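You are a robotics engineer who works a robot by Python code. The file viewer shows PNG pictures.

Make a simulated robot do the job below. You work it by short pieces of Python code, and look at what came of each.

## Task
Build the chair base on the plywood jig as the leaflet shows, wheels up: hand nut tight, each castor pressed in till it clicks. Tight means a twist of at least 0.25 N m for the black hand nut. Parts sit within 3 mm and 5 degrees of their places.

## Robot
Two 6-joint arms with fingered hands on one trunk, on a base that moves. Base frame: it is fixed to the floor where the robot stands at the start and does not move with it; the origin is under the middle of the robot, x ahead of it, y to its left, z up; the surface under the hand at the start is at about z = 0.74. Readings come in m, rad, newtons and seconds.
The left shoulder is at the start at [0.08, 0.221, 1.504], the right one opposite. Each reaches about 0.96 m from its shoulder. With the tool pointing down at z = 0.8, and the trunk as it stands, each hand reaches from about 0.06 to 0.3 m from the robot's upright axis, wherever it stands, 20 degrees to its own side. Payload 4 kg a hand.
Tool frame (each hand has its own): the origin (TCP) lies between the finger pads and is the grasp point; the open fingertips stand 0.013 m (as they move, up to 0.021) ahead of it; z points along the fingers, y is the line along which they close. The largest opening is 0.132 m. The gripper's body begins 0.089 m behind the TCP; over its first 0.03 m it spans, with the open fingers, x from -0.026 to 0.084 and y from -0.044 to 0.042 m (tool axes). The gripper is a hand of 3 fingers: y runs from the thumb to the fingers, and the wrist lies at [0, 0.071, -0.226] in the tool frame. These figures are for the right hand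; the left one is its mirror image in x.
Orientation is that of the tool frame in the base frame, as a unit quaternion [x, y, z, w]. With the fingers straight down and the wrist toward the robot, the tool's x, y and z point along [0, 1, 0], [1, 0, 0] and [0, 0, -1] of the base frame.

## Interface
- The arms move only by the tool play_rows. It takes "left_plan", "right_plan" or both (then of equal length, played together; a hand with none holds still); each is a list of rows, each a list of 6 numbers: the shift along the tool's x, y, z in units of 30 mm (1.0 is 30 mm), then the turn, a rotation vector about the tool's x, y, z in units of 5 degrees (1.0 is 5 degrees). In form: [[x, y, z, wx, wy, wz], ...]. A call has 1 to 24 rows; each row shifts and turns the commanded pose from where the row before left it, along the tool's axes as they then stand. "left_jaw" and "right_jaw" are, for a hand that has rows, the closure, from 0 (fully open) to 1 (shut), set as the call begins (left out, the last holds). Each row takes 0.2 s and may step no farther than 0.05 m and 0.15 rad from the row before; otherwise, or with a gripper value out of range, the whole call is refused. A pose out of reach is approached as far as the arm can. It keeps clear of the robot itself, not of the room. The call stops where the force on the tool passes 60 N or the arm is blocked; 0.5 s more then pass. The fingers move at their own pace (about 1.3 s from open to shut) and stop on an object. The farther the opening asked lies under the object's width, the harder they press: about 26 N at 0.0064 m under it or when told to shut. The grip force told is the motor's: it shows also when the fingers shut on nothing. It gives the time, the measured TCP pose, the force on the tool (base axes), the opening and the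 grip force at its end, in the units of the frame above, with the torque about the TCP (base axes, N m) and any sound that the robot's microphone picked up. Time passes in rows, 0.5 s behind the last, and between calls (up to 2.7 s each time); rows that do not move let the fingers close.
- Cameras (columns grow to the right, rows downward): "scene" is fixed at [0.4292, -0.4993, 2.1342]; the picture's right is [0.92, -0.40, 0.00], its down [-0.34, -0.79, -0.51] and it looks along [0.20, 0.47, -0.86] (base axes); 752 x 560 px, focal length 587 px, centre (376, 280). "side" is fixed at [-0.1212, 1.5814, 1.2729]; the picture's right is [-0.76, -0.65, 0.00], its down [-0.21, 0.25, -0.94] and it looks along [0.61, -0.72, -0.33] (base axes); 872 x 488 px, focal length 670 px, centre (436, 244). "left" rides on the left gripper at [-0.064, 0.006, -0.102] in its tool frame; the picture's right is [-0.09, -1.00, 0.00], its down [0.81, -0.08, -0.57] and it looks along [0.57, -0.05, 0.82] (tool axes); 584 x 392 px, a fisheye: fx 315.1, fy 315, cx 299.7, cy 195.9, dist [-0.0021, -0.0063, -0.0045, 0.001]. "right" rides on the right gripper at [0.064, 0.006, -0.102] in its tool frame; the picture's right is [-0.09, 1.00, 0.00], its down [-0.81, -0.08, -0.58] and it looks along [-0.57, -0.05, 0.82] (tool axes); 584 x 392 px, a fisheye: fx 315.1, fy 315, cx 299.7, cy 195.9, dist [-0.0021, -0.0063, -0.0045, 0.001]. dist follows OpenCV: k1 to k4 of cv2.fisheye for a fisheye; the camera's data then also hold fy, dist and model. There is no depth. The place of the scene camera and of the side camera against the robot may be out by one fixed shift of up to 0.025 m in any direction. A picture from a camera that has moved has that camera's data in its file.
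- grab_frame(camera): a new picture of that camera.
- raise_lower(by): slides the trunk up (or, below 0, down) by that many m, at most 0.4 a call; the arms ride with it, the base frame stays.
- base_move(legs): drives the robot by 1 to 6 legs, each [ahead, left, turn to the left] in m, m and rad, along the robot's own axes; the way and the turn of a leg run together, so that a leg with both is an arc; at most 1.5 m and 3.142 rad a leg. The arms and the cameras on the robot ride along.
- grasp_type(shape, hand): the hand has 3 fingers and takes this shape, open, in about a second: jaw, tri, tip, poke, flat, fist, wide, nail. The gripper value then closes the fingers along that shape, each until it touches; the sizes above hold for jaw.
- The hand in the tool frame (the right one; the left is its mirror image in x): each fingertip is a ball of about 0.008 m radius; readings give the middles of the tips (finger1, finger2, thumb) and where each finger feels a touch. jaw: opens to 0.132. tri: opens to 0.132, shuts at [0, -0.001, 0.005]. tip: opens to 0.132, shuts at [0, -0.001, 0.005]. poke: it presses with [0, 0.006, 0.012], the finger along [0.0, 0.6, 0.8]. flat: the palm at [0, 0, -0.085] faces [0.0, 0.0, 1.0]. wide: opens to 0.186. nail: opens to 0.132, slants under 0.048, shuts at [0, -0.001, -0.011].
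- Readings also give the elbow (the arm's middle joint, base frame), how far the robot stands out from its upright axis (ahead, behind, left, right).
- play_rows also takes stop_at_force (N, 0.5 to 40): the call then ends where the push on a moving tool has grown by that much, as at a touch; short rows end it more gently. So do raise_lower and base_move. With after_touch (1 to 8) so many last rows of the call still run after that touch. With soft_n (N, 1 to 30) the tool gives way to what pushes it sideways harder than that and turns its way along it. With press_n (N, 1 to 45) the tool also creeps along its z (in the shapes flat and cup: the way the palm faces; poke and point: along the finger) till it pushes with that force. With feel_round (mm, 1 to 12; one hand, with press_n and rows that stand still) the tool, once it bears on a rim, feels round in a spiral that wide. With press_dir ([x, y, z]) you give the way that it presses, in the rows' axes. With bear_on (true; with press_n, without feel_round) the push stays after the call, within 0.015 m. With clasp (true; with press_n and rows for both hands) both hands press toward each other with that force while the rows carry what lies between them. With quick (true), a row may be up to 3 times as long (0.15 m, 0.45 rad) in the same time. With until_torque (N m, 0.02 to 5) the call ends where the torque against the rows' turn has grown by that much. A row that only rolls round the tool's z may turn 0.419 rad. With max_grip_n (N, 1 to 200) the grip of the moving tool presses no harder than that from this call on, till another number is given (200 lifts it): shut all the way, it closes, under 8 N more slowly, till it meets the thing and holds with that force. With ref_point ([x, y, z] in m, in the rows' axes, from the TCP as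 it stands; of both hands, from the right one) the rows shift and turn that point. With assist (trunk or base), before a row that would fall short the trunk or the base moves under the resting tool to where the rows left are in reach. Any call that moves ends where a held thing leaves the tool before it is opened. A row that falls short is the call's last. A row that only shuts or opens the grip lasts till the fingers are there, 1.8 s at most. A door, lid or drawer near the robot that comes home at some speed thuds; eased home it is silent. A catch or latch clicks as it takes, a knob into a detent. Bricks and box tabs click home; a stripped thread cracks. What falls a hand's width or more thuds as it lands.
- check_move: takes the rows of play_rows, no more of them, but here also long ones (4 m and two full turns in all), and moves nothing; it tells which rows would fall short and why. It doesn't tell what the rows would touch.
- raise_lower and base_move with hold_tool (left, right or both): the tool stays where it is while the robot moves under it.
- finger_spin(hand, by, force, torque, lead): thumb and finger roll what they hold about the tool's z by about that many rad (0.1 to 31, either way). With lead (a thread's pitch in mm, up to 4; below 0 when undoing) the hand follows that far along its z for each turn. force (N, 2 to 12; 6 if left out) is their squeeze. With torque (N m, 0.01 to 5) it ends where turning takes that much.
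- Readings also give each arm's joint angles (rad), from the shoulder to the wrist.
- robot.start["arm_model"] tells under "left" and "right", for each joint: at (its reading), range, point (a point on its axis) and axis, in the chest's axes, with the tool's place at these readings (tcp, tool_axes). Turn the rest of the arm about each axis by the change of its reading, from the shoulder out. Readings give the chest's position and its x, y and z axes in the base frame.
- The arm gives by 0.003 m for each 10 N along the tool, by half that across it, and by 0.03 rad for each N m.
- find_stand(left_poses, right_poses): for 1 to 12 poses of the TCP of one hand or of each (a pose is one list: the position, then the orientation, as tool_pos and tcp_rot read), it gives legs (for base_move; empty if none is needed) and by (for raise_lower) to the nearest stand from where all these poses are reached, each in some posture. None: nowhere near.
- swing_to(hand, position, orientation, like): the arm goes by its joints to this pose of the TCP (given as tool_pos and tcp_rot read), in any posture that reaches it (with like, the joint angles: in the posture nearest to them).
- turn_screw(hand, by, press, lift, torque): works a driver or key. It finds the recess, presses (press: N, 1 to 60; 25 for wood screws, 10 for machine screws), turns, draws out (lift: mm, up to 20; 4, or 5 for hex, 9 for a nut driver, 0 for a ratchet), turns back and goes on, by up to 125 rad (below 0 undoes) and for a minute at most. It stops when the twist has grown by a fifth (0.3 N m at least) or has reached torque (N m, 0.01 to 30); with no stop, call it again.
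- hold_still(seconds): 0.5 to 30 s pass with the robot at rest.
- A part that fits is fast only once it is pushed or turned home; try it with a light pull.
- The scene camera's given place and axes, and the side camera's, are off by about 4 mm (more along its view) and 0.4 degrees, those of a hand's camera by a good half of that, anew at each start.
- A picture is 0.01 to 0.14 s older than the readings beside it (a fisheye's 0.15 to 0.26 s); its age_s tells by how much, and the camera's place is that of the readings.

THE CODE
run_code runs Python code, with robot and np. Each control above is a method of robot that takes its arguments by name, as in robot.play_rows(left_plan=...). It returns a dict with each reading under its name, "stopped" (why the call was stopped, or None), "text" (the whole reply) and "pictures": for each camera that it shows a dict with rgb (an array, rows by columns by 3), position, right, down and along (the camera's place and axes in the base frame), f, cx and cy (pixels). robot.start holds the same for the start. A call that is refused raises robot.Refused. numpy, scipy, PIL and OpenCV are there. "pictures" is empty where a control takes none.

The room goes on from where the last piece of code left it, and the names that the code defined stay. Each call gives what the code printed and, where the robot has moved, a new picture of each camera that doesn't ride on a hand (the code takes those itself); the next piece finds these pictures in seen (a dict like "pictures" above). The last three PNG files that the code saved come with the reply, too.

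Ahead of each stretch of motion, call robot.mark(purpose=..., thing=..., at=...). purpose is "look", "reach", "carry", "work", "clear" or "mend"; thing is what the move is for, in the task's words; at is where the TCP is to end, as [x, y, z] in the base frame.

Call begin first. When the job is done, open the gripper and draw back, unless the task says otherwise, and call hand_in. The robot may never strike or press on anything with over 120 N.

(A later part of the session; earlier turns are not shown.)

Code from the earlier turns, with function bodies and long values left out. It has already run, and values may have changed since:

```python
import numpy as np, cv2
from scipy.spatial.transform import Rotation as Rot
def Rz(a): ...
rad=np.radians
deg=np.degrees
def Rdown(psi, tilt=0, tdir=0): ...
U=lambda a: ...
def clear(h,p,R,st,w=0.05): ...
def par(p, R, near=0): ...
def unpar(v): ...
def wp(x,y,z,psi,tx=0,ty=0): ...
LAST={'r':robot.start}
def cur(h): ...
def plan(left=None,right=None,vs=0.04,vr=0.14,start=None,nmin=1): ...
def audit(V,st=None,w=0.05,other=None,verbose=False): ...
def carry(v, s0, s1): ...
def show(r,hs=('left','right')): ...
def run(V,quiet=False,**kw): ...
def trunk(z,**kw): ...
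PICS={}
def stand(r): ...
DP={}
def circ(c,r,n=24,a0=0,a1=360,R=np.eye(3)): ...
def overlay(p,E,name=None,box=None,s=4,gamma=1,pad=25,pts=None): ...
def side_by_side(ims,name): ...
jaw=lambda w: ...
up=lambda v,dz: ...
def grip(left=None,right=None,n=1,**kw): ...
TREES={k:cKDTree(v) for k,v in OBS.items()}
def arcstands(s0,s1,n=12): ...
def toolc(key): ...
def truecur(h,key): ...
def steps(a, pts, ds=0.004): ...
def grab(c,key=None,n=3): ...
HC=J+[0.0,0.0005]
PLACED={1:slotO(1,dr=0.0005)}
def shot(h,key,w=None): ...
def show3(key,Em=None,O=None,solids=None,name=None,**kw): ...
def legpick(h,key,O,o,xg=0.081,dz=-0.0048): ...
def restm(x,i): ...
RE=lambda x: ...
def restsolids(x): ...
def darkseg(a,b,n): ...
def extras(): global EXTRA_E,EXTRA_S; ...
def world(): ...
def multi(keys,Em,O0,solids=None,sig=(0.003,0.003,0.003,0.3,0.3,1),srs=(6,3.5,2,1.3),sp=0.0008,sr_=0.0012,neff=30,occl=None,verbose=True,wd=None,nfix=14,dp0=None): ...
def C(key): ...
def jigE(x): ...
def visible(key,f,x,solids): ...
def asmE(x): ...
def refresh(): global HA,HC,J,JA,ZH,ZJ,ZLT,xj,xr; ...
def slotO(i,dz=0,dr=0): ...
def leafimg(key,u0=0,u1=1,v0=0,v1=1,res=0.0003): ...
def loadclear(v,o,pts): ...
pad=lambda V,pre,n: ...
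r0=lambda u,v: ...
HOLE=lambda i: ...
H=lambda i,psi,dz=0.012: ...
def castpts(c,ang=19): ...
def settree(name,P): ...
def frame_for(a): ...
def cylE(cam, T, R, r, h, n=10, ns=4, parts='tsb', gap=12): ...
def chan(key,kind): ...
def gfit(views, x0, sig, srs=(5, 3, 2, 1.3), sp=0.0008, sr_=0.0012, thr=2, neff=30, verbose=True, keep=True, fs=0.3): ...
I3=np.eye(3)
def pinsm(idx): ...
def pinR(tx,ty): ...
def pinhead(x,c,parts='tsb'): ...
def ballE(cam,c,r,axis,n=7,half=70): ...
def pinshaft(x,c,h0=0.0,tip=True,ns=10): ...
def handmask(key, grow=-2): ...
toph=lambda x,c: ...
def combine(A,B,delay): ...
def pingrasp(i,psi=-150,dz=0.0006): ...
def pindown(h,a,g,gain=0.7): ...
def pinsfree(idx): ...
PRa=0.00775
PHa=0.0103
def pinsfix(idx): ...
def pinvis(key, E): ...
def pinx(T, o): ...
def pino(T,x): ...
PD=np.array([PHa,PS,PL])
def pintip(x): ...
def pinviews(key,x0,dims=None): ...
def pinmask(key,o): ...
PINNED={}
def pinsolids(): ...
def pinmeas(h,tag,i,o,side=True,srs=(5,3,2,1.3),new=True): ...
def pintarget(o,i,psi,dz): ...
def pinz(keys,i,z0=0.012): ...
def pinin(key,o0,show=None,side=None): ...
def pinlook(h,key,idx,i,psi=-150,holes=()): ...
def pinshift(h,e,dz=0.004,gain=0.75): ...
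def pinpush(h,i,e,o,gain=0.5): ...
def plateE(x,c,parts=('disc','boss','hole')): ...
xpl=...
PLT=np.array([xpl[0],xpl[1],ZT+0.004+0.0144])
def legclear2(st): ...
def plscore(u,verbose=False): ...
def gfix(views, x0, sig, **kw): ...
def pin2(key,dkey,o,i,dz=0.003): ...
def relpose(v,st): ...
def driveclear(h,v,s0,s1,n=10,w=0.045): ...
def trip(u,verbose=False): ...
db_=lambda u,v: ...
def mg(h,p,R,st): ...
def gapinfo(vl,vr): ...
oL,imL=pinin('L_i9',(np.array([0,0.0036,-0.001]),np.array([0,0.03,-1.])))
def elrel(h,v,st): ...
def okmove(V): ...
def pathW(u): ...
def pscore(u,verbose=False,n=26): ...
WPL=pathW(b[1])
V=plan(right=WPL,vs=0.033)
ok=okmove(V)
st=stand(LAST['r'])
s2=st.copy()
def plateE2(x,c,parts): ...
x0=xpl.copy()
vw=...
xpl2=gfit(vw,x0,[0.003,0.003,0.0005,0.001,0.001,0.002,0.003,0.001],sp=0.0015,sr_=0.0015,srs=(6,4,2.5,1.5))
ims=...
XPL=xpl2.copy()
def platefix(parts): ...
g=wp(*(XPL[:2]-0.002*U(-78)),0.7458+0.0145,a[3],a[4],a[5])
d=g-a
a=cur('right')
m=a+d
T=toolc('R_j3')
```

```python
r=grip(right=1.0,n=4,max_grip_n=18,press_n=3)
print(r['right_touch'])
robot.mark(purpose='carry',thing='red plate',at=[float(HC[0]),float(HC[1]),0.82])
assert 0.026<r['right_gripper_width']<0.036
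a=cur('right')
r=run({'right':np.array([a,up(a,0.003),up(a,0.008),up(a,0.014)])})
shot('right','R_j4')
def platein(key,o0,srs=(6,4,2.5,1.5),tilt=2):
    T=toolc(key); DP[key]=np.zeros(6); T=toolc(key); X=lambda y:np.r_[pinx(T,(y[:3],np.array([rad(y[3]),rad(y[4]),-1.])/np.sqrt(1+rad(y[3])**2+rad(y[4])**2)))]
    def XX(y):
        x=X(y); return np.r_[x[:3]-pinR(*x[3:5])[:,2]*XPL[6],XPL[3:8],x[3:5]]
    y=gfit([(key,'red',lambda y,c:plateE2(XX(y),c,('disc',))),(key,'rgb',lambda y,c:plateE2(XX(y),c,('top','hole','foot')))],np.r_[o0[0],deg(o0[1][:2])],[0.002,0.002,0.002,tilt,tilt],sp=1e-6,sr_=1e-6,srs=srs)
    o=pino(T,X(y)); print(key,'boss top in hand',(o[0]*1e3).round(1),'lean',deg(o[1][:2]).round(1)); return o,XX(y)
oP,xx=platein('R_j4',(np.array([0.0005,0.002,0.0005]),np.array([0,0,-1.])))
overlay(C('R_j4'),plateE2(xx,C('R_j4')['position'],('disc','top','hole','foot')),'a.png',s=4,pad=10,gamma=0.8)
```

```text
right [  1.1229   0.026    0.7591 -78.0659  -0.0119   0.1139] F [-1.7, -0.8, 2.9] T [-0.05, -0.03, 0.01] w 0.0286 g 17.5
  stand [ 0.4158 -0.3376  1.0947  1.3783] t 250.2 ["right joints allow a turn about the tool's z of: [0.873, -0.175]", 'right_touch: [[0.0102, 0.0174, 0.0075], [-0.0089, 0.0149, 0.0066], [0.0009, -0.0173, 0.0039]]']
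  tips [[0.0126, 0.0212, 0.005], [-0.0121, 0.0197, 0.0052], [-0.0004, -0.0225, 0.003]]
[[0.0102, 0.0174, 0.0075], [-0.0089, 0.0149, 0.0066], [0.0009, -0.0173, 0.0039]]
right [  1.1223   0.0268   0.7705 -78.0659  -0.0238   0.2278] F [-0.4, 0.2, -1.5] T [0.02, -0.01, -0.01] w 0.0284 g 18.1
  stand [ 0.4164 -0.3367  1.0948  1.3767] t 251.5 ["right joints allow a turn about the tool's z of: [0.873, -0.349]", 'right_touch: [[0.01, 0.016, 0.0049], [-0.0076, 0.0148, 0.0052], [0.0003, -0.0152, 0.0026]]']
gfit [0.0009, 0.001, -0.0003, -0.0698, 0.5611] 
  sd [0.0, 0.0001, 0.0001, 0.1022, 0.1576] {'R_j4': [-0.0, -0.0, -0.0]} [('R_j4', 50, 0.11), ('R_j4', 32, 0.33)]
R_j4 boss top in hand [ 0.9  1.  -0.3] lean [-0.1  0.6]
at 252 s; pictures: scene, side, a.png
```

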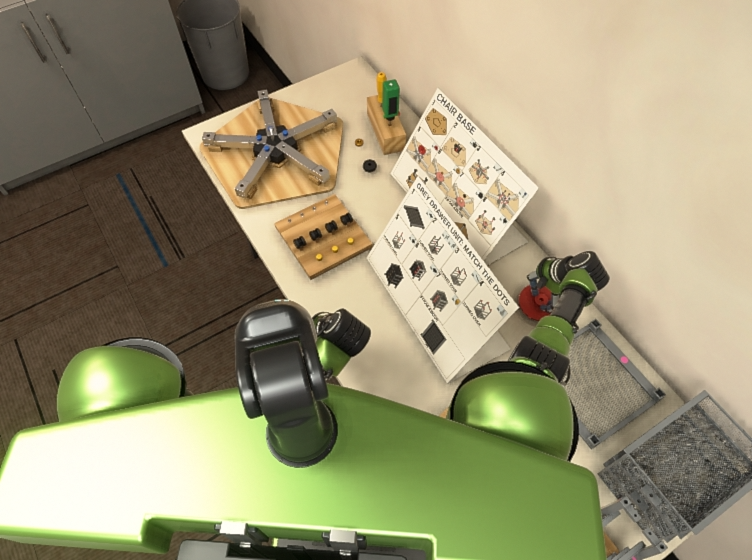

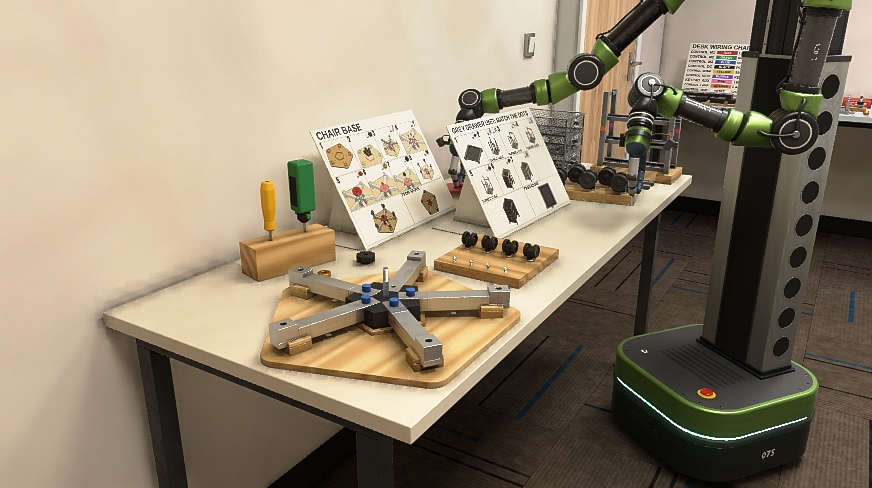

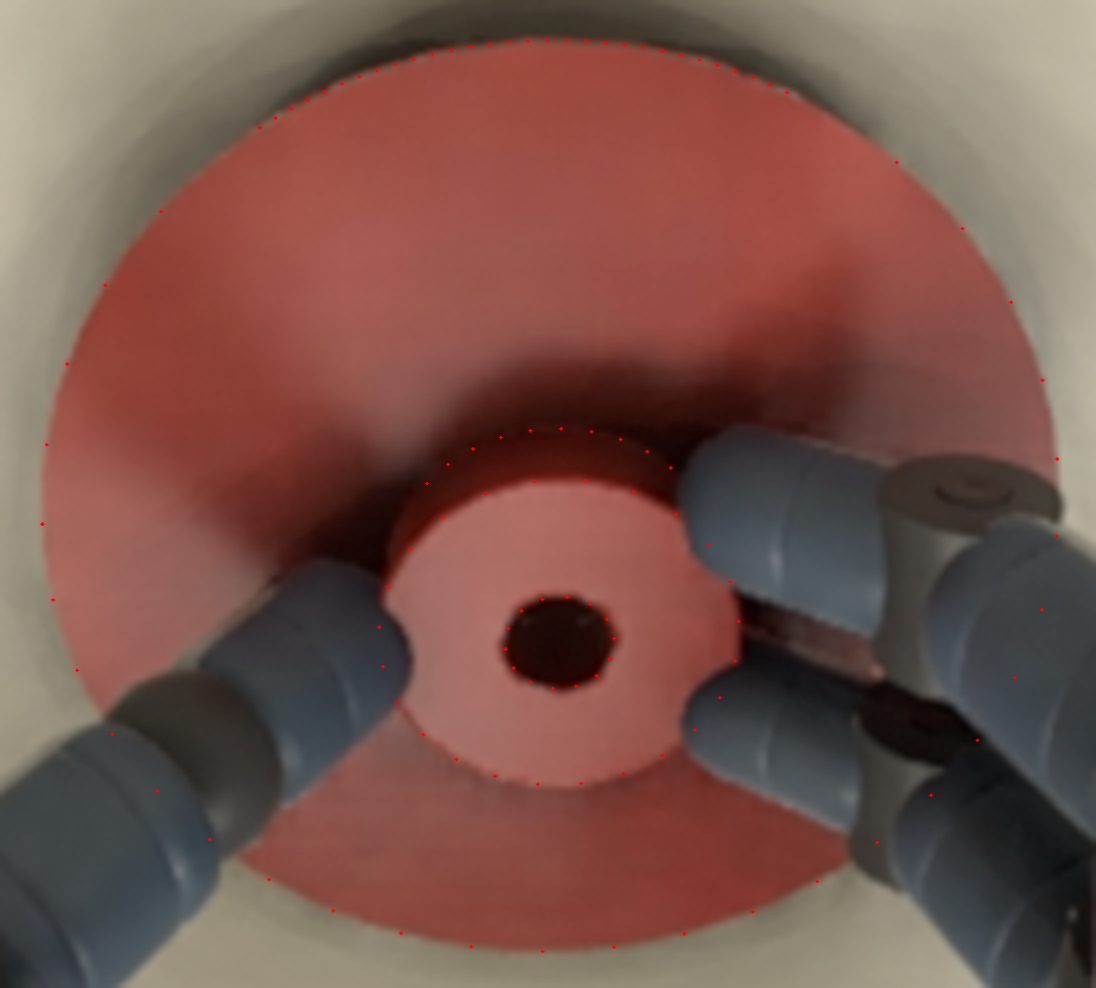

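```python
st=stand(LAST['r']); s1=st.copy(); s1[3]=1.43; a1=carry(cur('right'),st,s1)
rim=np.array([np.r_[0.056*U(t),z] for t in range(0,360,20) for z in (-0.02,-0.014)])
def rimclear(v): 
    return min((t.query(v[:3]+rim)[0].min(),k) for k,t in TREES.items())
JS=np.array([0.165,0.70,0.205,1.43])
for end in (wp(0.96,-0.20,0.89,-85),wp(0.94,-0.21,0.89,-80)):
    V=plan(right=[wp(1.11,-0.02,0.85,-79),wp(1.05,-0.135,0.875,-81),end],start={'right':a1},vs=0.03); audit(V,s1,w=0.03,other=carry(cur('left'),st,s1)); print(min(rimclear(v) for v in V['right']),max(elrel('right',v,s1)[0][1] for v in V['right']))
    for mids in ([],[np.array([0.27,-0.24,0.95,1.43])],[np.array([0.25,-0.2,0.85,1.43])]):
        S_=[s1]+mids+[JS]; path=sum([arcstands(p,q,14) for p,q in zip(S_[:-1],S_[1:])],[])
        print('  ',len(mids),min(rimclear(carry(end,s1,s)) for s in path),min(clear('right',*unpar(carry(end,s1,s)),s,0.03) for s in path),min(clear('left',*unpar(carry(carry(cur('left'),st,s1),s1,s)),s,0.03) for s in path),round(min(legclear2(s) for s in path),3),carry(end,s1,JS).round(2))
```

```text
right: 12 rows, joint margin 0.33 (row 12, joint 4), max step 0.16, clear 0.054 rack (row 12), end q [ 0.8  -0.12  2.    0.68 -1.68  1.93]
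   arm gap 0.217 (row 2)
(np.float64(0.05241415738614789), 'castors') -0.217
   0 (np.float64(0.0066038786829915866), 'leafD') (np.float64(0.02668068966600748), 'leafD') (np.float64(0.2455259253945783), 'castors') 0.033 [   0.61    0.36    0.89 -135.98    0.      0.  ]
   1 (np.float64(0.04540059316228274), 'castors') (np.float64(0.05153898110899599), 'castors') (np.float64(0.2455259253945783), 'castors') 0.033 [   0.61    0.36    0.89 -135.98    0.      0.  ]
   1 (np.float64(0.04539250515588279), 'castors') (np.float64(0.05144013653212399), 'castors') (np.float64(0.2455259253945783), 'castors') 0.033 [   0.61    0.36    0.89 -135.98    0.      0.  ]
right: 13 rows, joint margin 0.27 (row 13, joint 4), max step 0.16, clear 0.054 rack (row 12), end q [ 0.81 -0.16  2.04  0.71 -1.74  1.85]
   arm gap 0.217 (row 2)
(np.float64(0.048859724314561766), 'castors') -0.206
   0 (np.float64(0.012510794649460892), 'leafD') (np.float64(0.04325562610535065), 'leafD') (np.float64(0.2455259253945783), 'castors') 0.033 [   0.59    0.37    0.89 -130.98    0.      0.  ]
   1 (np.float64(0.04542336001808723), 'castors') (np.float64(0.05142159479075079), 'castors') (np.float64(0.2455259253945783), 'castors') 0.033 [   0.59    0.37    0.89 -130.98    0.      0.  ]
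   1 (np.float64(0.04538194969365978), 'castors') (np.float64(0.051384270029310154), 'castors') (np.float64(0.2455259253945783), 'castors') 0.033 [   0.59    0.37    0.89 -130.98    0.      0.  ]
at 252 s; pictures: none, as the robot has not moved
```

```python
r=trunk(1.43)
end=wp(0.96,-0.20,0.89,-85)
V=plan(right=[wp(1.11,-0.02,0.85,-79),wp(1.05,-0.135,0.875,-81),end],vs=0.03); ok=okmove(V); print(ok); assert ok[0]
r=run(V)
shot('right','R_j5'); oP2,xx=platein('R_j5',oP)
shot('left','L_j5',w=0.012); oL,im=pinin('L_j5',oL)
overlay(C('R_j5'),plateE2(xx,C('R_j5')['position'],('disc','top','hole','foot')),'a.png',s=4,pad=10,gamma=0.8)
```

```text
left [  0.5536   0.0612   0.9051 -72.2811   0.0353  -0.2265] F [0.3, 0.5, 0.4] T [-0.03, 0.03, 0.03] w 0.0069 g 9.8
right [  1.123    0.0274   0.8237 -78.0659  -0.0238   0.2278] F [0.5, 0.3, -1.5] T [0.0, -0.01, 0.0] w 0.0284 g 18.4
  stand [ 0.4156 -0.3373  1.0948  1.4311] t 252.8 ['left_touch: [[-0.0072, 0.01, 0.0038], [0.0055, 0.0079, 0.004], [-0.0005, -0.0034, 0.0039]]', 'right_touch: [[0.0108, 0.0157, 0.0042], [-0.0085, 0.0162, 0.0046], [0.0007, -0.0155, 0.0033]]']
(True, 'every row is in reach')
right [  0.9616  -0.1994   0.8934 -85.0707   0.2339  -0.1046] F [0.0, 1.0, -1.1] T [-0.02, 0.03, 0.01] w 0.0287 g 17.5
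  stand [ 0.4158 -0.3367  1.0948  1.4303] t 255.8 ["right joints allow a turn about the tool's z of: [1.047, -0.524]", 'right_touch: [[0.0095, 0.0158, 0.0052], [-0.0078, 0.0163, 0.0045], [0.0014, -0.016, 0.0037]]']
gfit [0.0011, 0.001, -0.0004, 0.0659, 0.756] 
  sd [0.0, 0.0001, 0.0001, 0.1073, 0.1704] {'R_j5': [-0.0, 0.0, -0.0]} [('R_j5', 50, 0.13), ('R_j5', 33, 0.38)]
R_j5 boss top in hand [ 1.1  1.  -0.4] lean [0.1 0.8]
L_j5 pin top in hand [-0.   4.5 -3.1] lean [1.4 2. ] tip [-1.1  2.9 40.8]
at 256 s; pictures: scene, side, a.png
```

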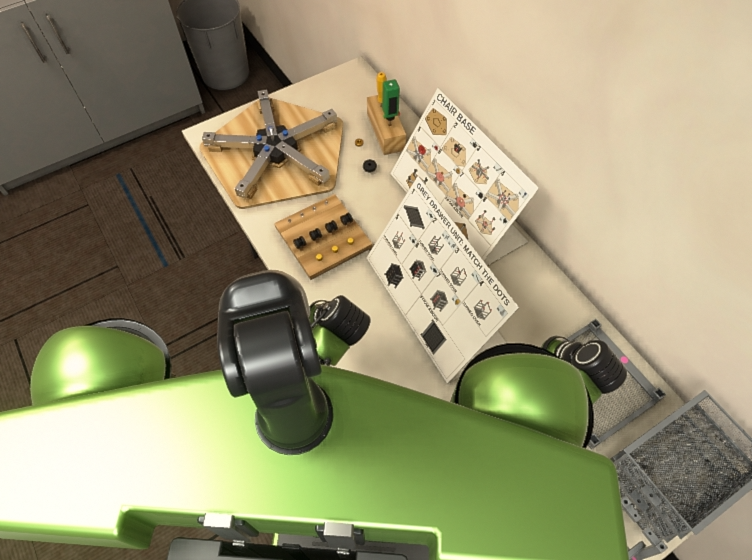

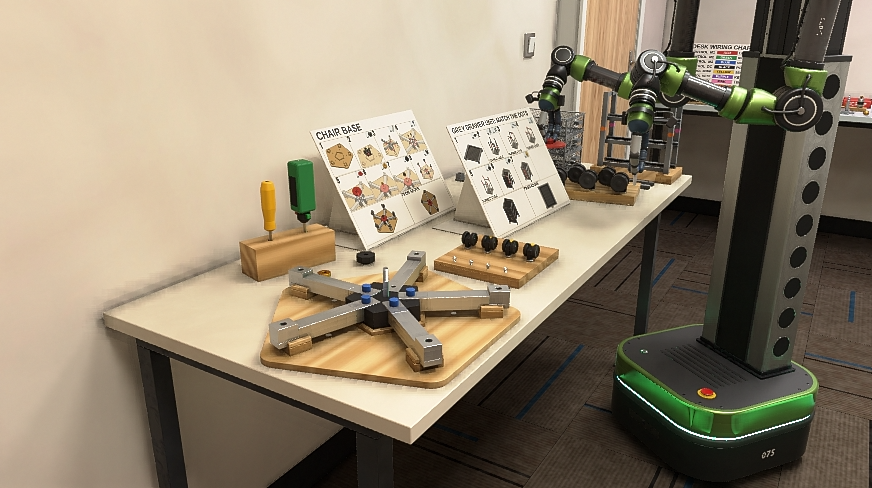

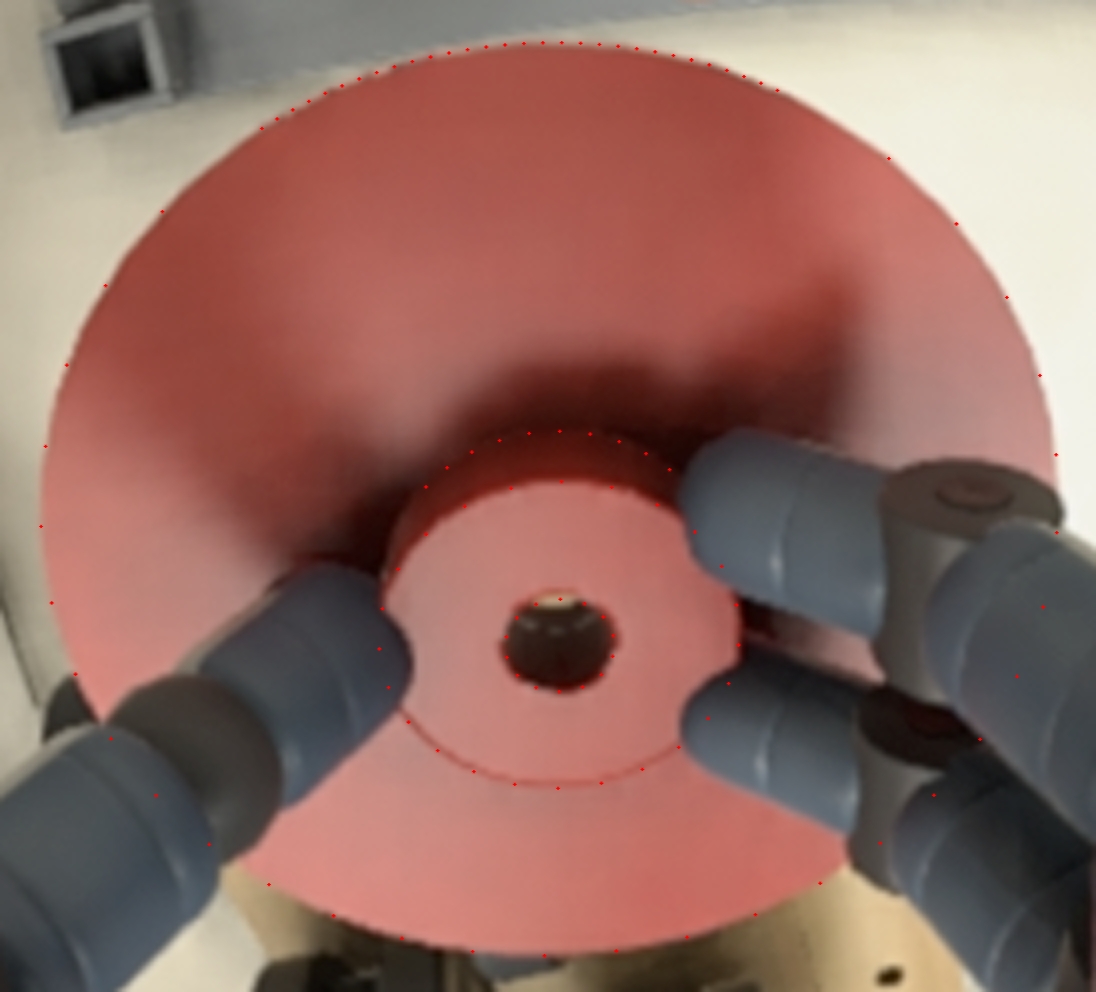

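```python
def drives(Ss,**kw):
    s=stand(LAST['r']); legs=[]
    for S in Ss:
        d=Rz(-s[2])[:2,:2]@(np.array(S[:2])-s[:2]); th=S[2]-s[2]
        if abs(th)>1e-6: d=np.linalg.solve(np.array([[np.sin(th),-(1-np.cos(th))],[1-np.cos(th),np.sin(th)]])/th,d)
        legs.append([float(d[0]),float(d[1]),float(th)]); s=np.array(S,float)
    r=robot.base_move(legs=legs,**kw); LAST['r']=r; show(r); return r
JS=np.array([0.16,0.69,0.2,1.43])
robot.mark(purpose='carry',thing='blue pin',at=[float(x) for x in HOLE(4)+[0,0,0.016]])
r=drives([np.array([0.26,-0.21,0.87,1.43]),JS])
shot('right','R_j6'); oP2,xx=platein('R_j6',oP)
key,oL,e,im=pinmeas('left','j6',4,oL,srs=(8,5,2.5,1.5)); print(r['left_fingertips'])
show3(key,name='a.png',box=(0,0,584,392),s=2,gamma=0.7)
```

```text
left [   0.5496    0.8319    0.9059 -123.6071   -0.2526   -0.0435] F [-0.5, -0.4, -0.7] T [-0.02, -0.02, 0.0] w 0.0064 g 10.4
right [   0.6021    0.3507    0.8928 -136.3069   -0.1054    0.0451] F [0.2, -0.6, -2.0] T [0.01, 0.0, 0.0] w 0.0285 g 18.4
  stand [0.1515 0.6895 0.1998 1.4312] t 262.0 ['left_touch: [[-0.0072, 0.0098, 0.0037], [0.0053, 0.0075, 0.0054], [-0.0001, -0.0028, 0.0039]]', 'right_touch: [[0.0094, 0.0168, 0.0053], [-0.008, 0.0147, 0.0051], [0.0009, -0.0161, 0.0025]]']
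gfit [0.0012, 0.0009, 0.0001, 0.1599, 0.6688] 
  sd [0.0, 0.0001, 0.0001, 0.1262, 0.2021] {'R_j6': [-0.0, 0.0, 0.0]} [('R_j6', 50, 0.22), ('R_j6', 36, 0.73)]
R_j6 boss top in hand [1.2 0.9 0.1] lean [0.2 0.7]
L_j6 pin top in hand [-0.   4.5 -2.8] lean [1.  2.6] tip [-0.8  2.5 41.1]
dp [ 1.4  1.  -1.8] tip - hole [-121.8   45.6   68.3] lean [-0.4 -2.5] | leg hole - hub hole [ 0.1 -0.4]
[[-0.0115, 0.0132, 0.0033], [0.0114, 0.0096, 0.005], [-0.0007, -0.01, 0.004]]
at 262 s; pictures: scene, side, a.png
```

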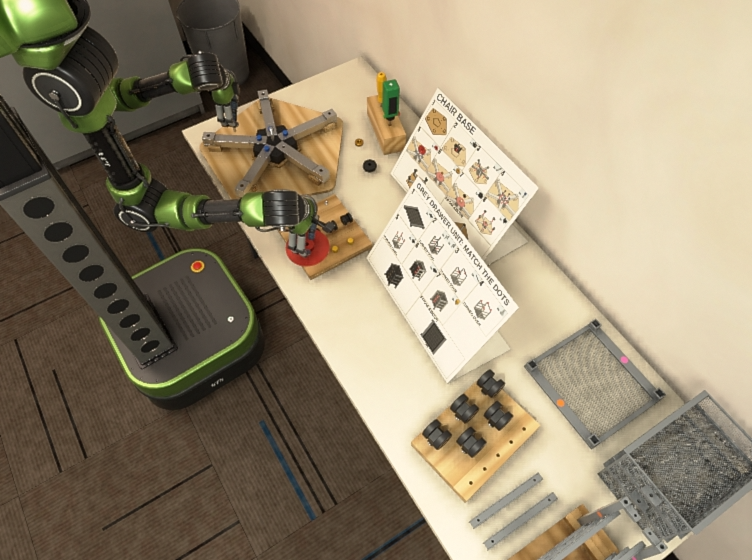

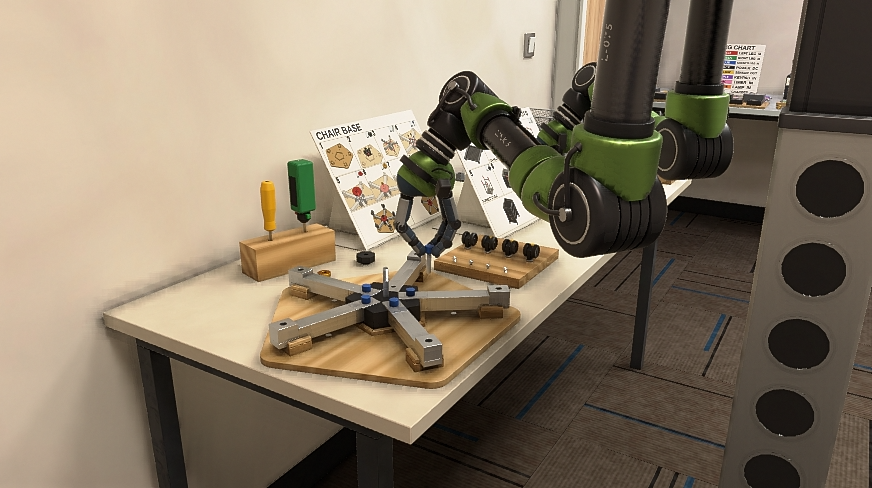

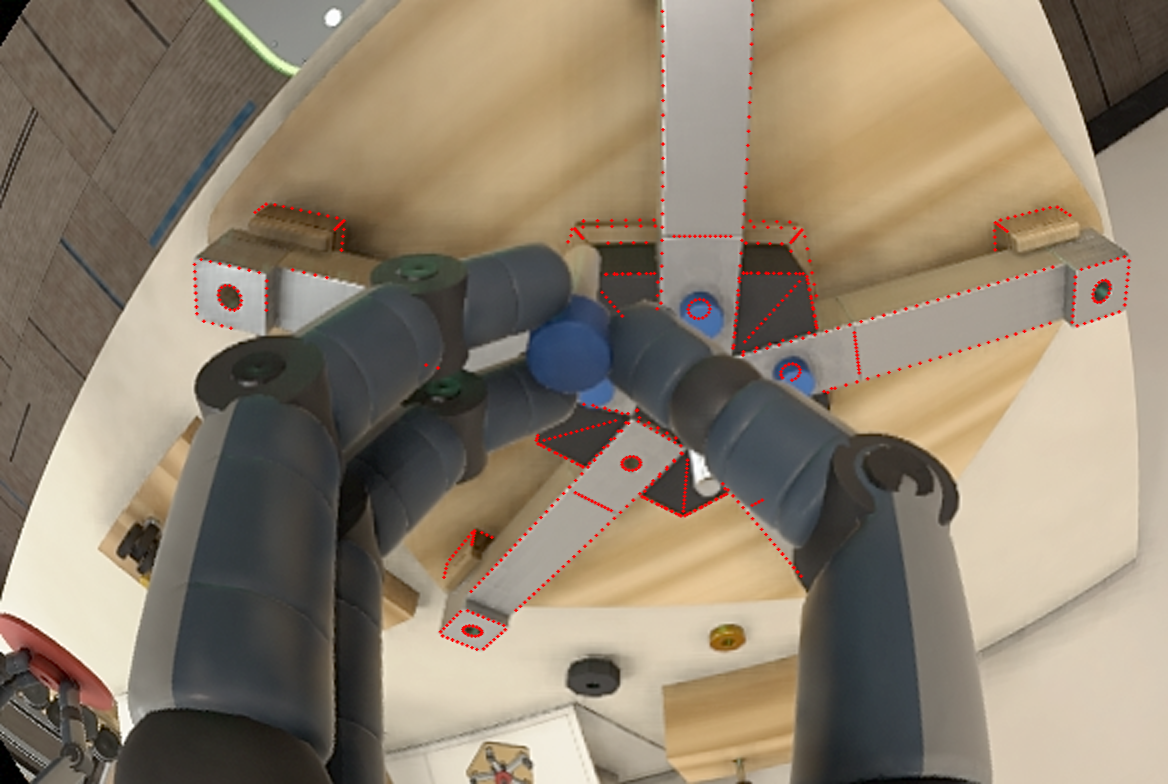

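```python
t=pintarget(oL,4,-127,0.007); a=truecur('left',key)
m=up(t,0.025); m[:2]+=[-0.005,-0.003]
V=plan(left=[wp(0.625,0.785,0.897,-125),m,t],start={'left':a},vs=0.028); audit(V,w=0.01); print('stud',min(np.hypot(*(v[:2]-HC)) for v in V['left']),okmove(V))
r=run(V)
key,oL,e,im=pinmeas('left','j7',4,oL); grab('side','D_j7',n=6)
x5,e2=pin2('L_j7','D_j7',oL,4,dz=0.001)
xx=np.r_[x5,PD]
ims=[overlay(C(k),np.vstack([pinhead(xx,C(k)['position'],'tsbn'),pinshaft(xx,C(k)['position']),circ(np.r_[PLACED[4][0][:2],ZLT],0.0045,12)]),None,s=s,pad=10,gamma=0.8) for k,s in (('D_j7',16),('L_j7',9))]
side_by_side(ims,'a.png')
```

```text
left: 8 rows, joint margin 0.26 (row 2, joint 4), max step 0.10, clear 0.246 green (row 8), end q [-0.58  0.27  1.4  -0.62 -1.48 -1.84]
   arm gap 0.214 (row 6)
stud 0.039591489490273815 (True, 'every row is in reach')
left [   0.6723    0.7901    0.8451 -126.7249   -0.7215   -2.5373] F [-0.7, -0.1, 0.0] T [-0.02, 0.0, 0.01] w 0.0064 g 10.1
  stand [0.1531 0.6905 0.1999 1.4312] t 264.9 ["left joints allow a turn about the tool's z of: [1.047, -1.047]", 'left_touch: [[-0.0068, 0.0104, 0.0043], [0.006, 0.0084, 0.0048], [0.0, -0.0035, 0.0039]]']
L_j7 pin top in hand [-0.   4.4 -2.8] lean [1.  2.4] tip [-0.8  2.6 41.1]
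dp [ 0.2 -1.  -0.7] tip - hole [-1.   0.   7.7] lean [0.1 0. ] | leg hole - hub hole [ 0.  -0.5]
two views: tip - hole [-1.1  0.2  8.5] lean [0.  0.2] top in hand [-0.3  4.4 -3.6]
at 265 s; pictures: scene, side, a.png
```

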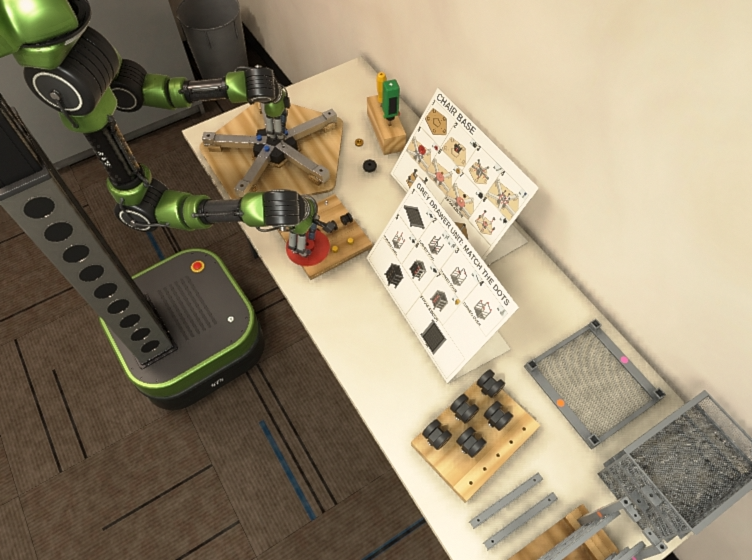

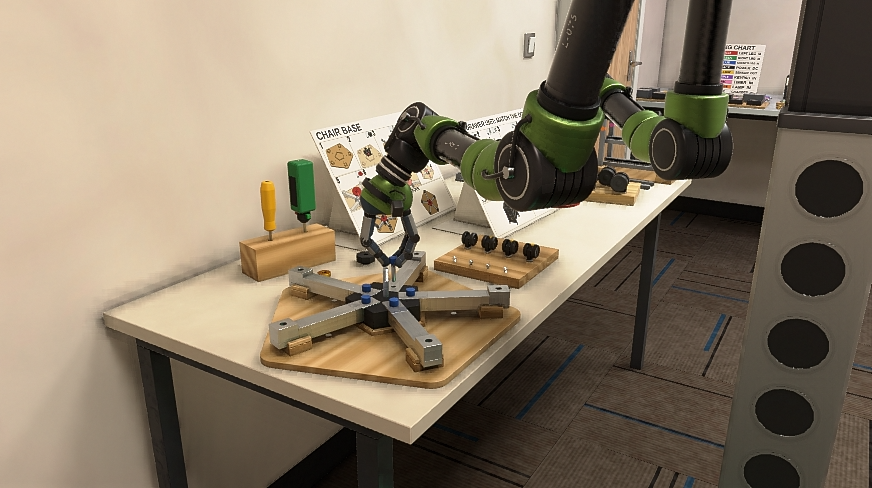

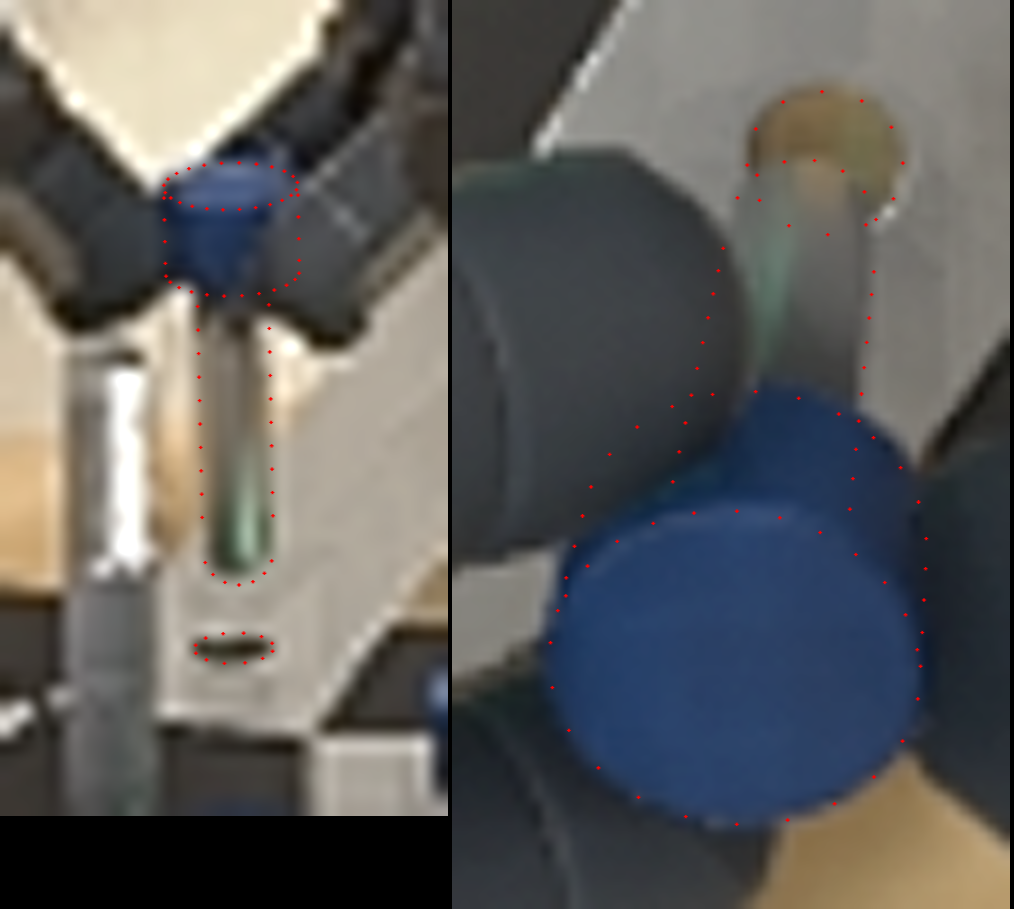

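```python
r=pinpush('left',4,e2,(oL[0]+[0,0,0.0005],oL[1]),gain=0.6)
key,o_,e,im=pinmeas('left','j8',4,oL)
assert e[2]<-0.0255 and not r['stopped'] or e[2]<-0.029
robot.mark(purpose='clear',thing='blue pin',at=[float(x) for x in cur('left')[:3]])
r=grip(left=jaw(0.021),n=1)
shot('left','L_j9'); grab('side','D_j9')
x=pinz(['L_j9','D_j9'],4); PINNED[4]=x[:2]
ims=[overlay(C(k),cylE(C(k)['position'],x,I3,PRa,PHa),None,s=s,pad=25,gamma=0.8) for k,s in (('L_j9',7),('D_j9',11))]
side_by_side(ims,'a.png')
```

```text
left [   0.6737    0.7891    0.8061 -126.7249   -0.7215   -2.5373] F [0.4, 0.1, 0.7] T [0.0, 0.0, 0.02] w 0.0064 g 9.1
  stand [0.1532 0.6905 0.1999 1.4312] t 267.2 ["left joints allow a turn about the tool's z of: [1.047, -1.571]", 'left_touch: [[-0.0076, 0.0104, 0.0044], [0.0061, 0.0078, 0.0049], [0.0004, -0.0025, 0.0039]]']
L_j8 pin top in hand [-0.   4.5 -2.8] lean [0.9 2.5] tip [-0.7  2.6 41.2]
dp [ 0.1 -0.9 -0.5] tip - hole [  0.2  -0.9 -30.4] lean [0.  0.1] | leg hole - hub hole [ 0.2 -0.5]
left [   0.6749    0.7872    0.8071 -126.7249   -0.8302   -2.5012] F [0.2, 0.4, -0.5] T [-0.02, -0.01, 0.0] w 0.0205 g 0.0
  stand [0.1531 0.6904 0.1999 1.4312] t 268.6 ["left joints allow a turn about the tool's z of: [1.047, -1.571]"]
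  tips [[-0.0114, 0.0188, 0.0059], [0.0117, 0.0183, 0.0059], [-0.0004, -0.0201, 0.0034]]
pin 4 top over leg 11.3 mm off hub hole [-0.7 -0.3]
at 269 s; pictures: scene, side, a.png
```

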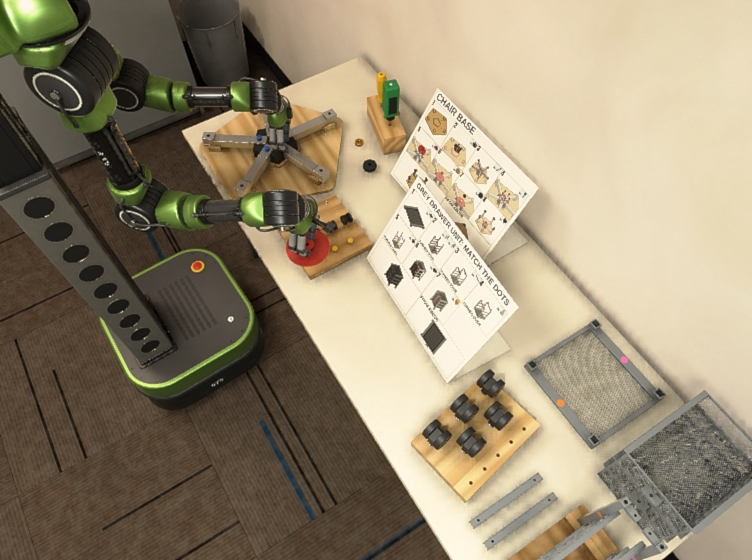

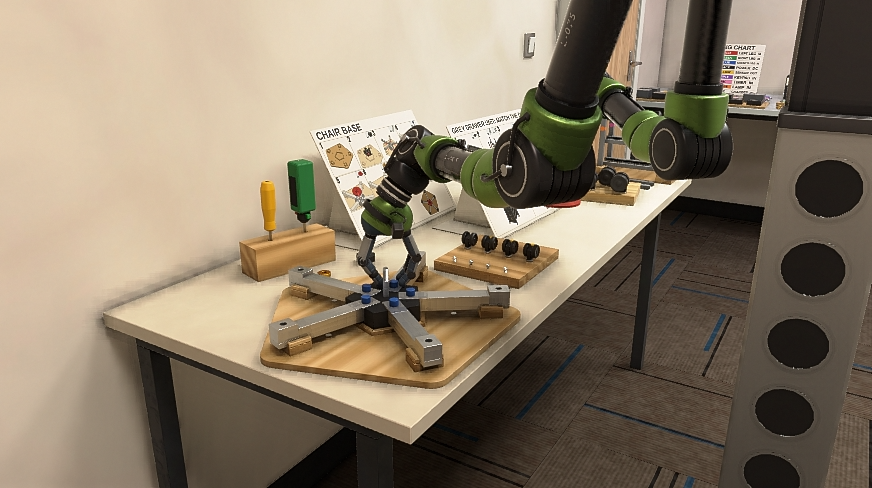

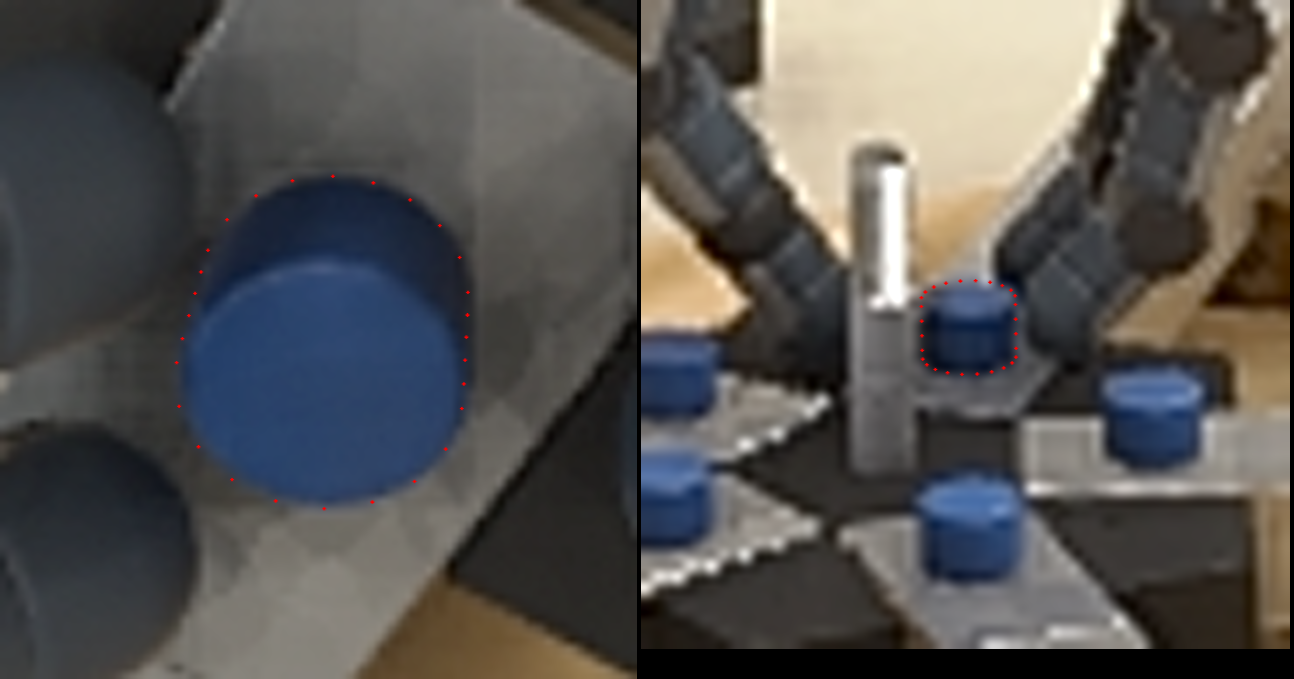

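```python
def studE(x,c,parts='ts'):
    T=np.r_[x[:3]]; E=[]
    if 't' in parts: E.append(cylE(c,T,I3,x[3],0.02,parts='t',n=9,gap=30))
    if 'n' in parts: E.append(cylE(c,T,I3,x[3],0.02,parts='n',n=7,gap=20))
    if 's' in parts: E.append(cylE(c,T,I3,x[3],0.024,parts='s',ns=8))
    if 'l' in parts: E.append(cylE(c,T-[0,0,0.028],I3,x[4],0.021,parts='s',ns=6))
    return np.vstack(E)
xs0=np.r_[HC,0.841,0.005,0.005]
multi(['D_j9'],None,(np.zeros(3),I3),srs=(2,1.3),occl={'D_j9':pinsolids()},verbose=False)
ims=[]
for k,s in (('L_j7',5),('L_j9',4),('L_j6',8),('D_j9',12),('R_g1',5)):
    try: ims.append(overlay(C(k),studE(xs0,C(k)['position'],'tnsl'),None,s=s,pad=8,gamma=0.8))
    except Exception as ex: print(k,ex)
side_by_side(ims,'a.png')
overlay(C('L_j7'),None,'b.png',box=(0,0,584,392),s=2,gamma=0.8)
```

```text
at 269 s; pictures: a.png, b.png
```

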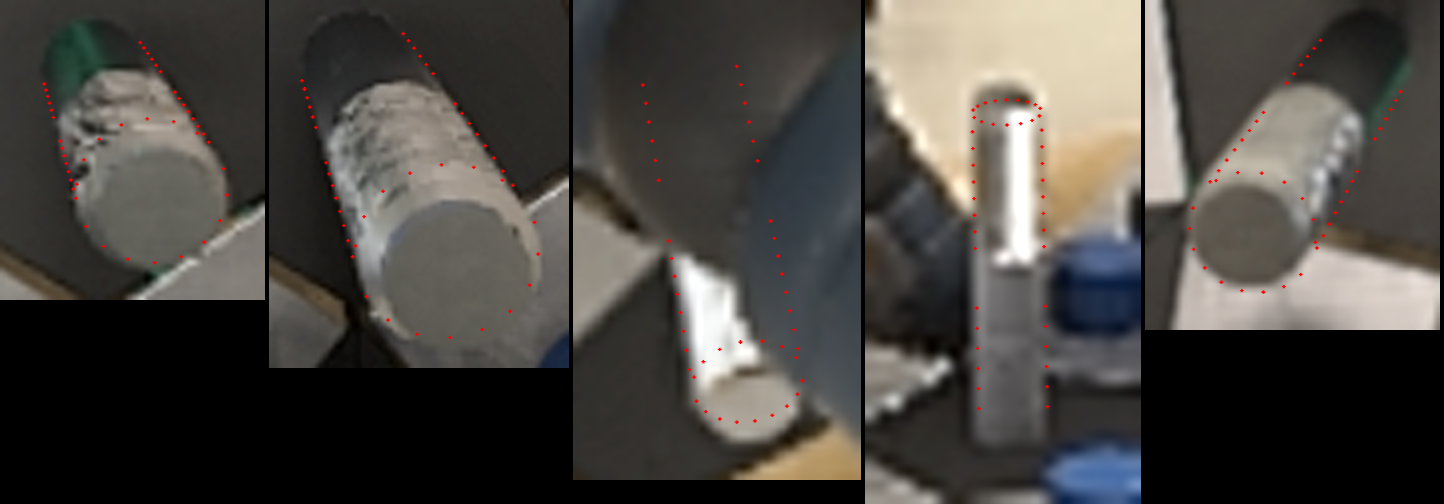

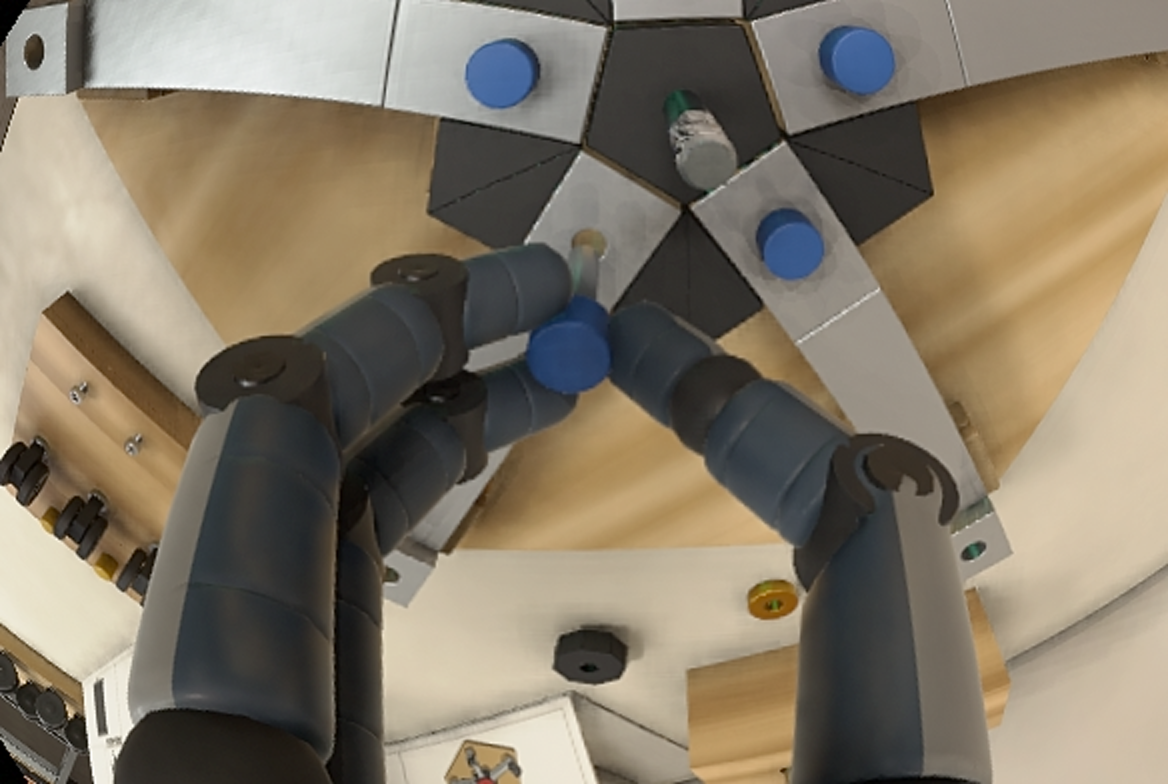

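```python
def studE(x,c,parts='fs'):
    T=np.r_[x[:3]]; E=[]
    if 'f' in parts: E.append(circ(T,x[4],16))
    if 't' in parts: E.append(cylE(c,T,I3,x[4],0.02,parts='t',n=5,gap=60))
    if 's' in parts: E.append(cylE(c,T-[0,0,0.002],I3,x[3],0.022,parts='s',ns=8))
    if 'l' in parts: E.append(cylE(c,T-[0,0,0.03],I3,x[3],0.021,parts='s',ns=6))
    return np.vstack(E)
for k in ('L_j7','L_j9'): PICS[k]['mask0']=PICS[k].get('mask')
XS=gfix([('L_j7','rgb',lambda x,c:studE(x,c,'fsl')),('L_j9','rgb',lambda x,c:studE(x,c,'fsl')),('D_j9','rgb',lambda x,c:studE(x,c,'tsl'))],np.r_[HC,0.8438,0.005,0.004],[0.001,0.001,0.002,0.0003,0.0005],sp=0.0002,sr_=0.0003,srs=(3,2,1.3))
print('stud - hub',(XS[:2]-HC)*1e3)
side_by_side([overlay(C(k),studE(XS,C(k)['position'],'fsl'),None,s=s,pad=8,gamma=0.8) for k,s in (('L_j7',6),('L_j9',5),('D_j9',12))],'a.png')
st=stand(LAST['r']); aL=cur('left'); aR=cur('right')
def axtarget(o,P,psi,depth):
    # tool pose that puts the point `depth` down the held part's axis at P, the axis upright
    R=Rdown(psi); a=R@o[1]; a/=np.linalg.norm(a); R=Rot.from_rotvec(np.cross(a,[0,0,1])).as_matrix()@R
    return par(np.array(P)-R@(o[0]-o[1]*depth),R,near=psi)
oP=oP2; t=axtarget(oP,XS[:3]+[0,0,0.011],-88,XPL[6]); print(t)
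wL=wp(0.61,1.04,0.875,-143)
VL=plan(left=[up(aL,0.055),wp(0.66,0.87,0.885,-132),wL],vs=0.038)['left']
VR=plan(right=[wp(0.635,0.60,0.90,-110),wp(*(t[:2]-[0.002,0.02]),t[2]+0.017,-89),t],vs=0.038)['right']
V=combine(('left',VL),('right',VR),2); audit(V,w=0.04); print(okmove(V))
print([(round(float(np.hypot(*(v[:2]-HC))),3),round(float(v[2]),3)) for v in VL[:8]])
```

```text
gfit [0.6517, 0.8244, 0.8432, 0.0049, 0.0042] 
  sd [0.0002, 0.0001, 0.0004, 0.0, 0.0] {'L_j7': [-0.0, 0.1, -0.0], 'L_j9': [0.1, -0.0, 0.1], 'D_j9': [-0.1, -0.1, -0.0]} [('L_j7', 41, 0.26), ('L_j9', 37, 0.19), ('D_j9', 33, 0.28)]
stud - hub [ 0.6363 -0.0179]
[  0.6504   0.8253   0.8698 -88.       0.1831  -0.6628]
left: 17 rows, joint margin 0.32 (row 11, joint 5), max step 0.12, clear 0.244 green (row 1), end q [ 0.   -0.01  1.85 -0.3  -1.2  -2.68]
right: 17 rows, joint margin 0.32 (row 0, joint 4), max step 0.11, clear 0.181 leafD (row 0), end q [-0.42  0.22  1.55  0.57 -1.38  2.15]
   arm gap 0.113 (row 17)
(True, 'every row is in reach')
[(0.044, 0.807), (0.044, 0.819), (0.044, 0.846), (0.032, 0.873), (0.019, 0.882), (0.045, 0.885), (0.079, 0.885), (0.113, 0.884)]
at 269 s; pictures: scene, side, a.png
```

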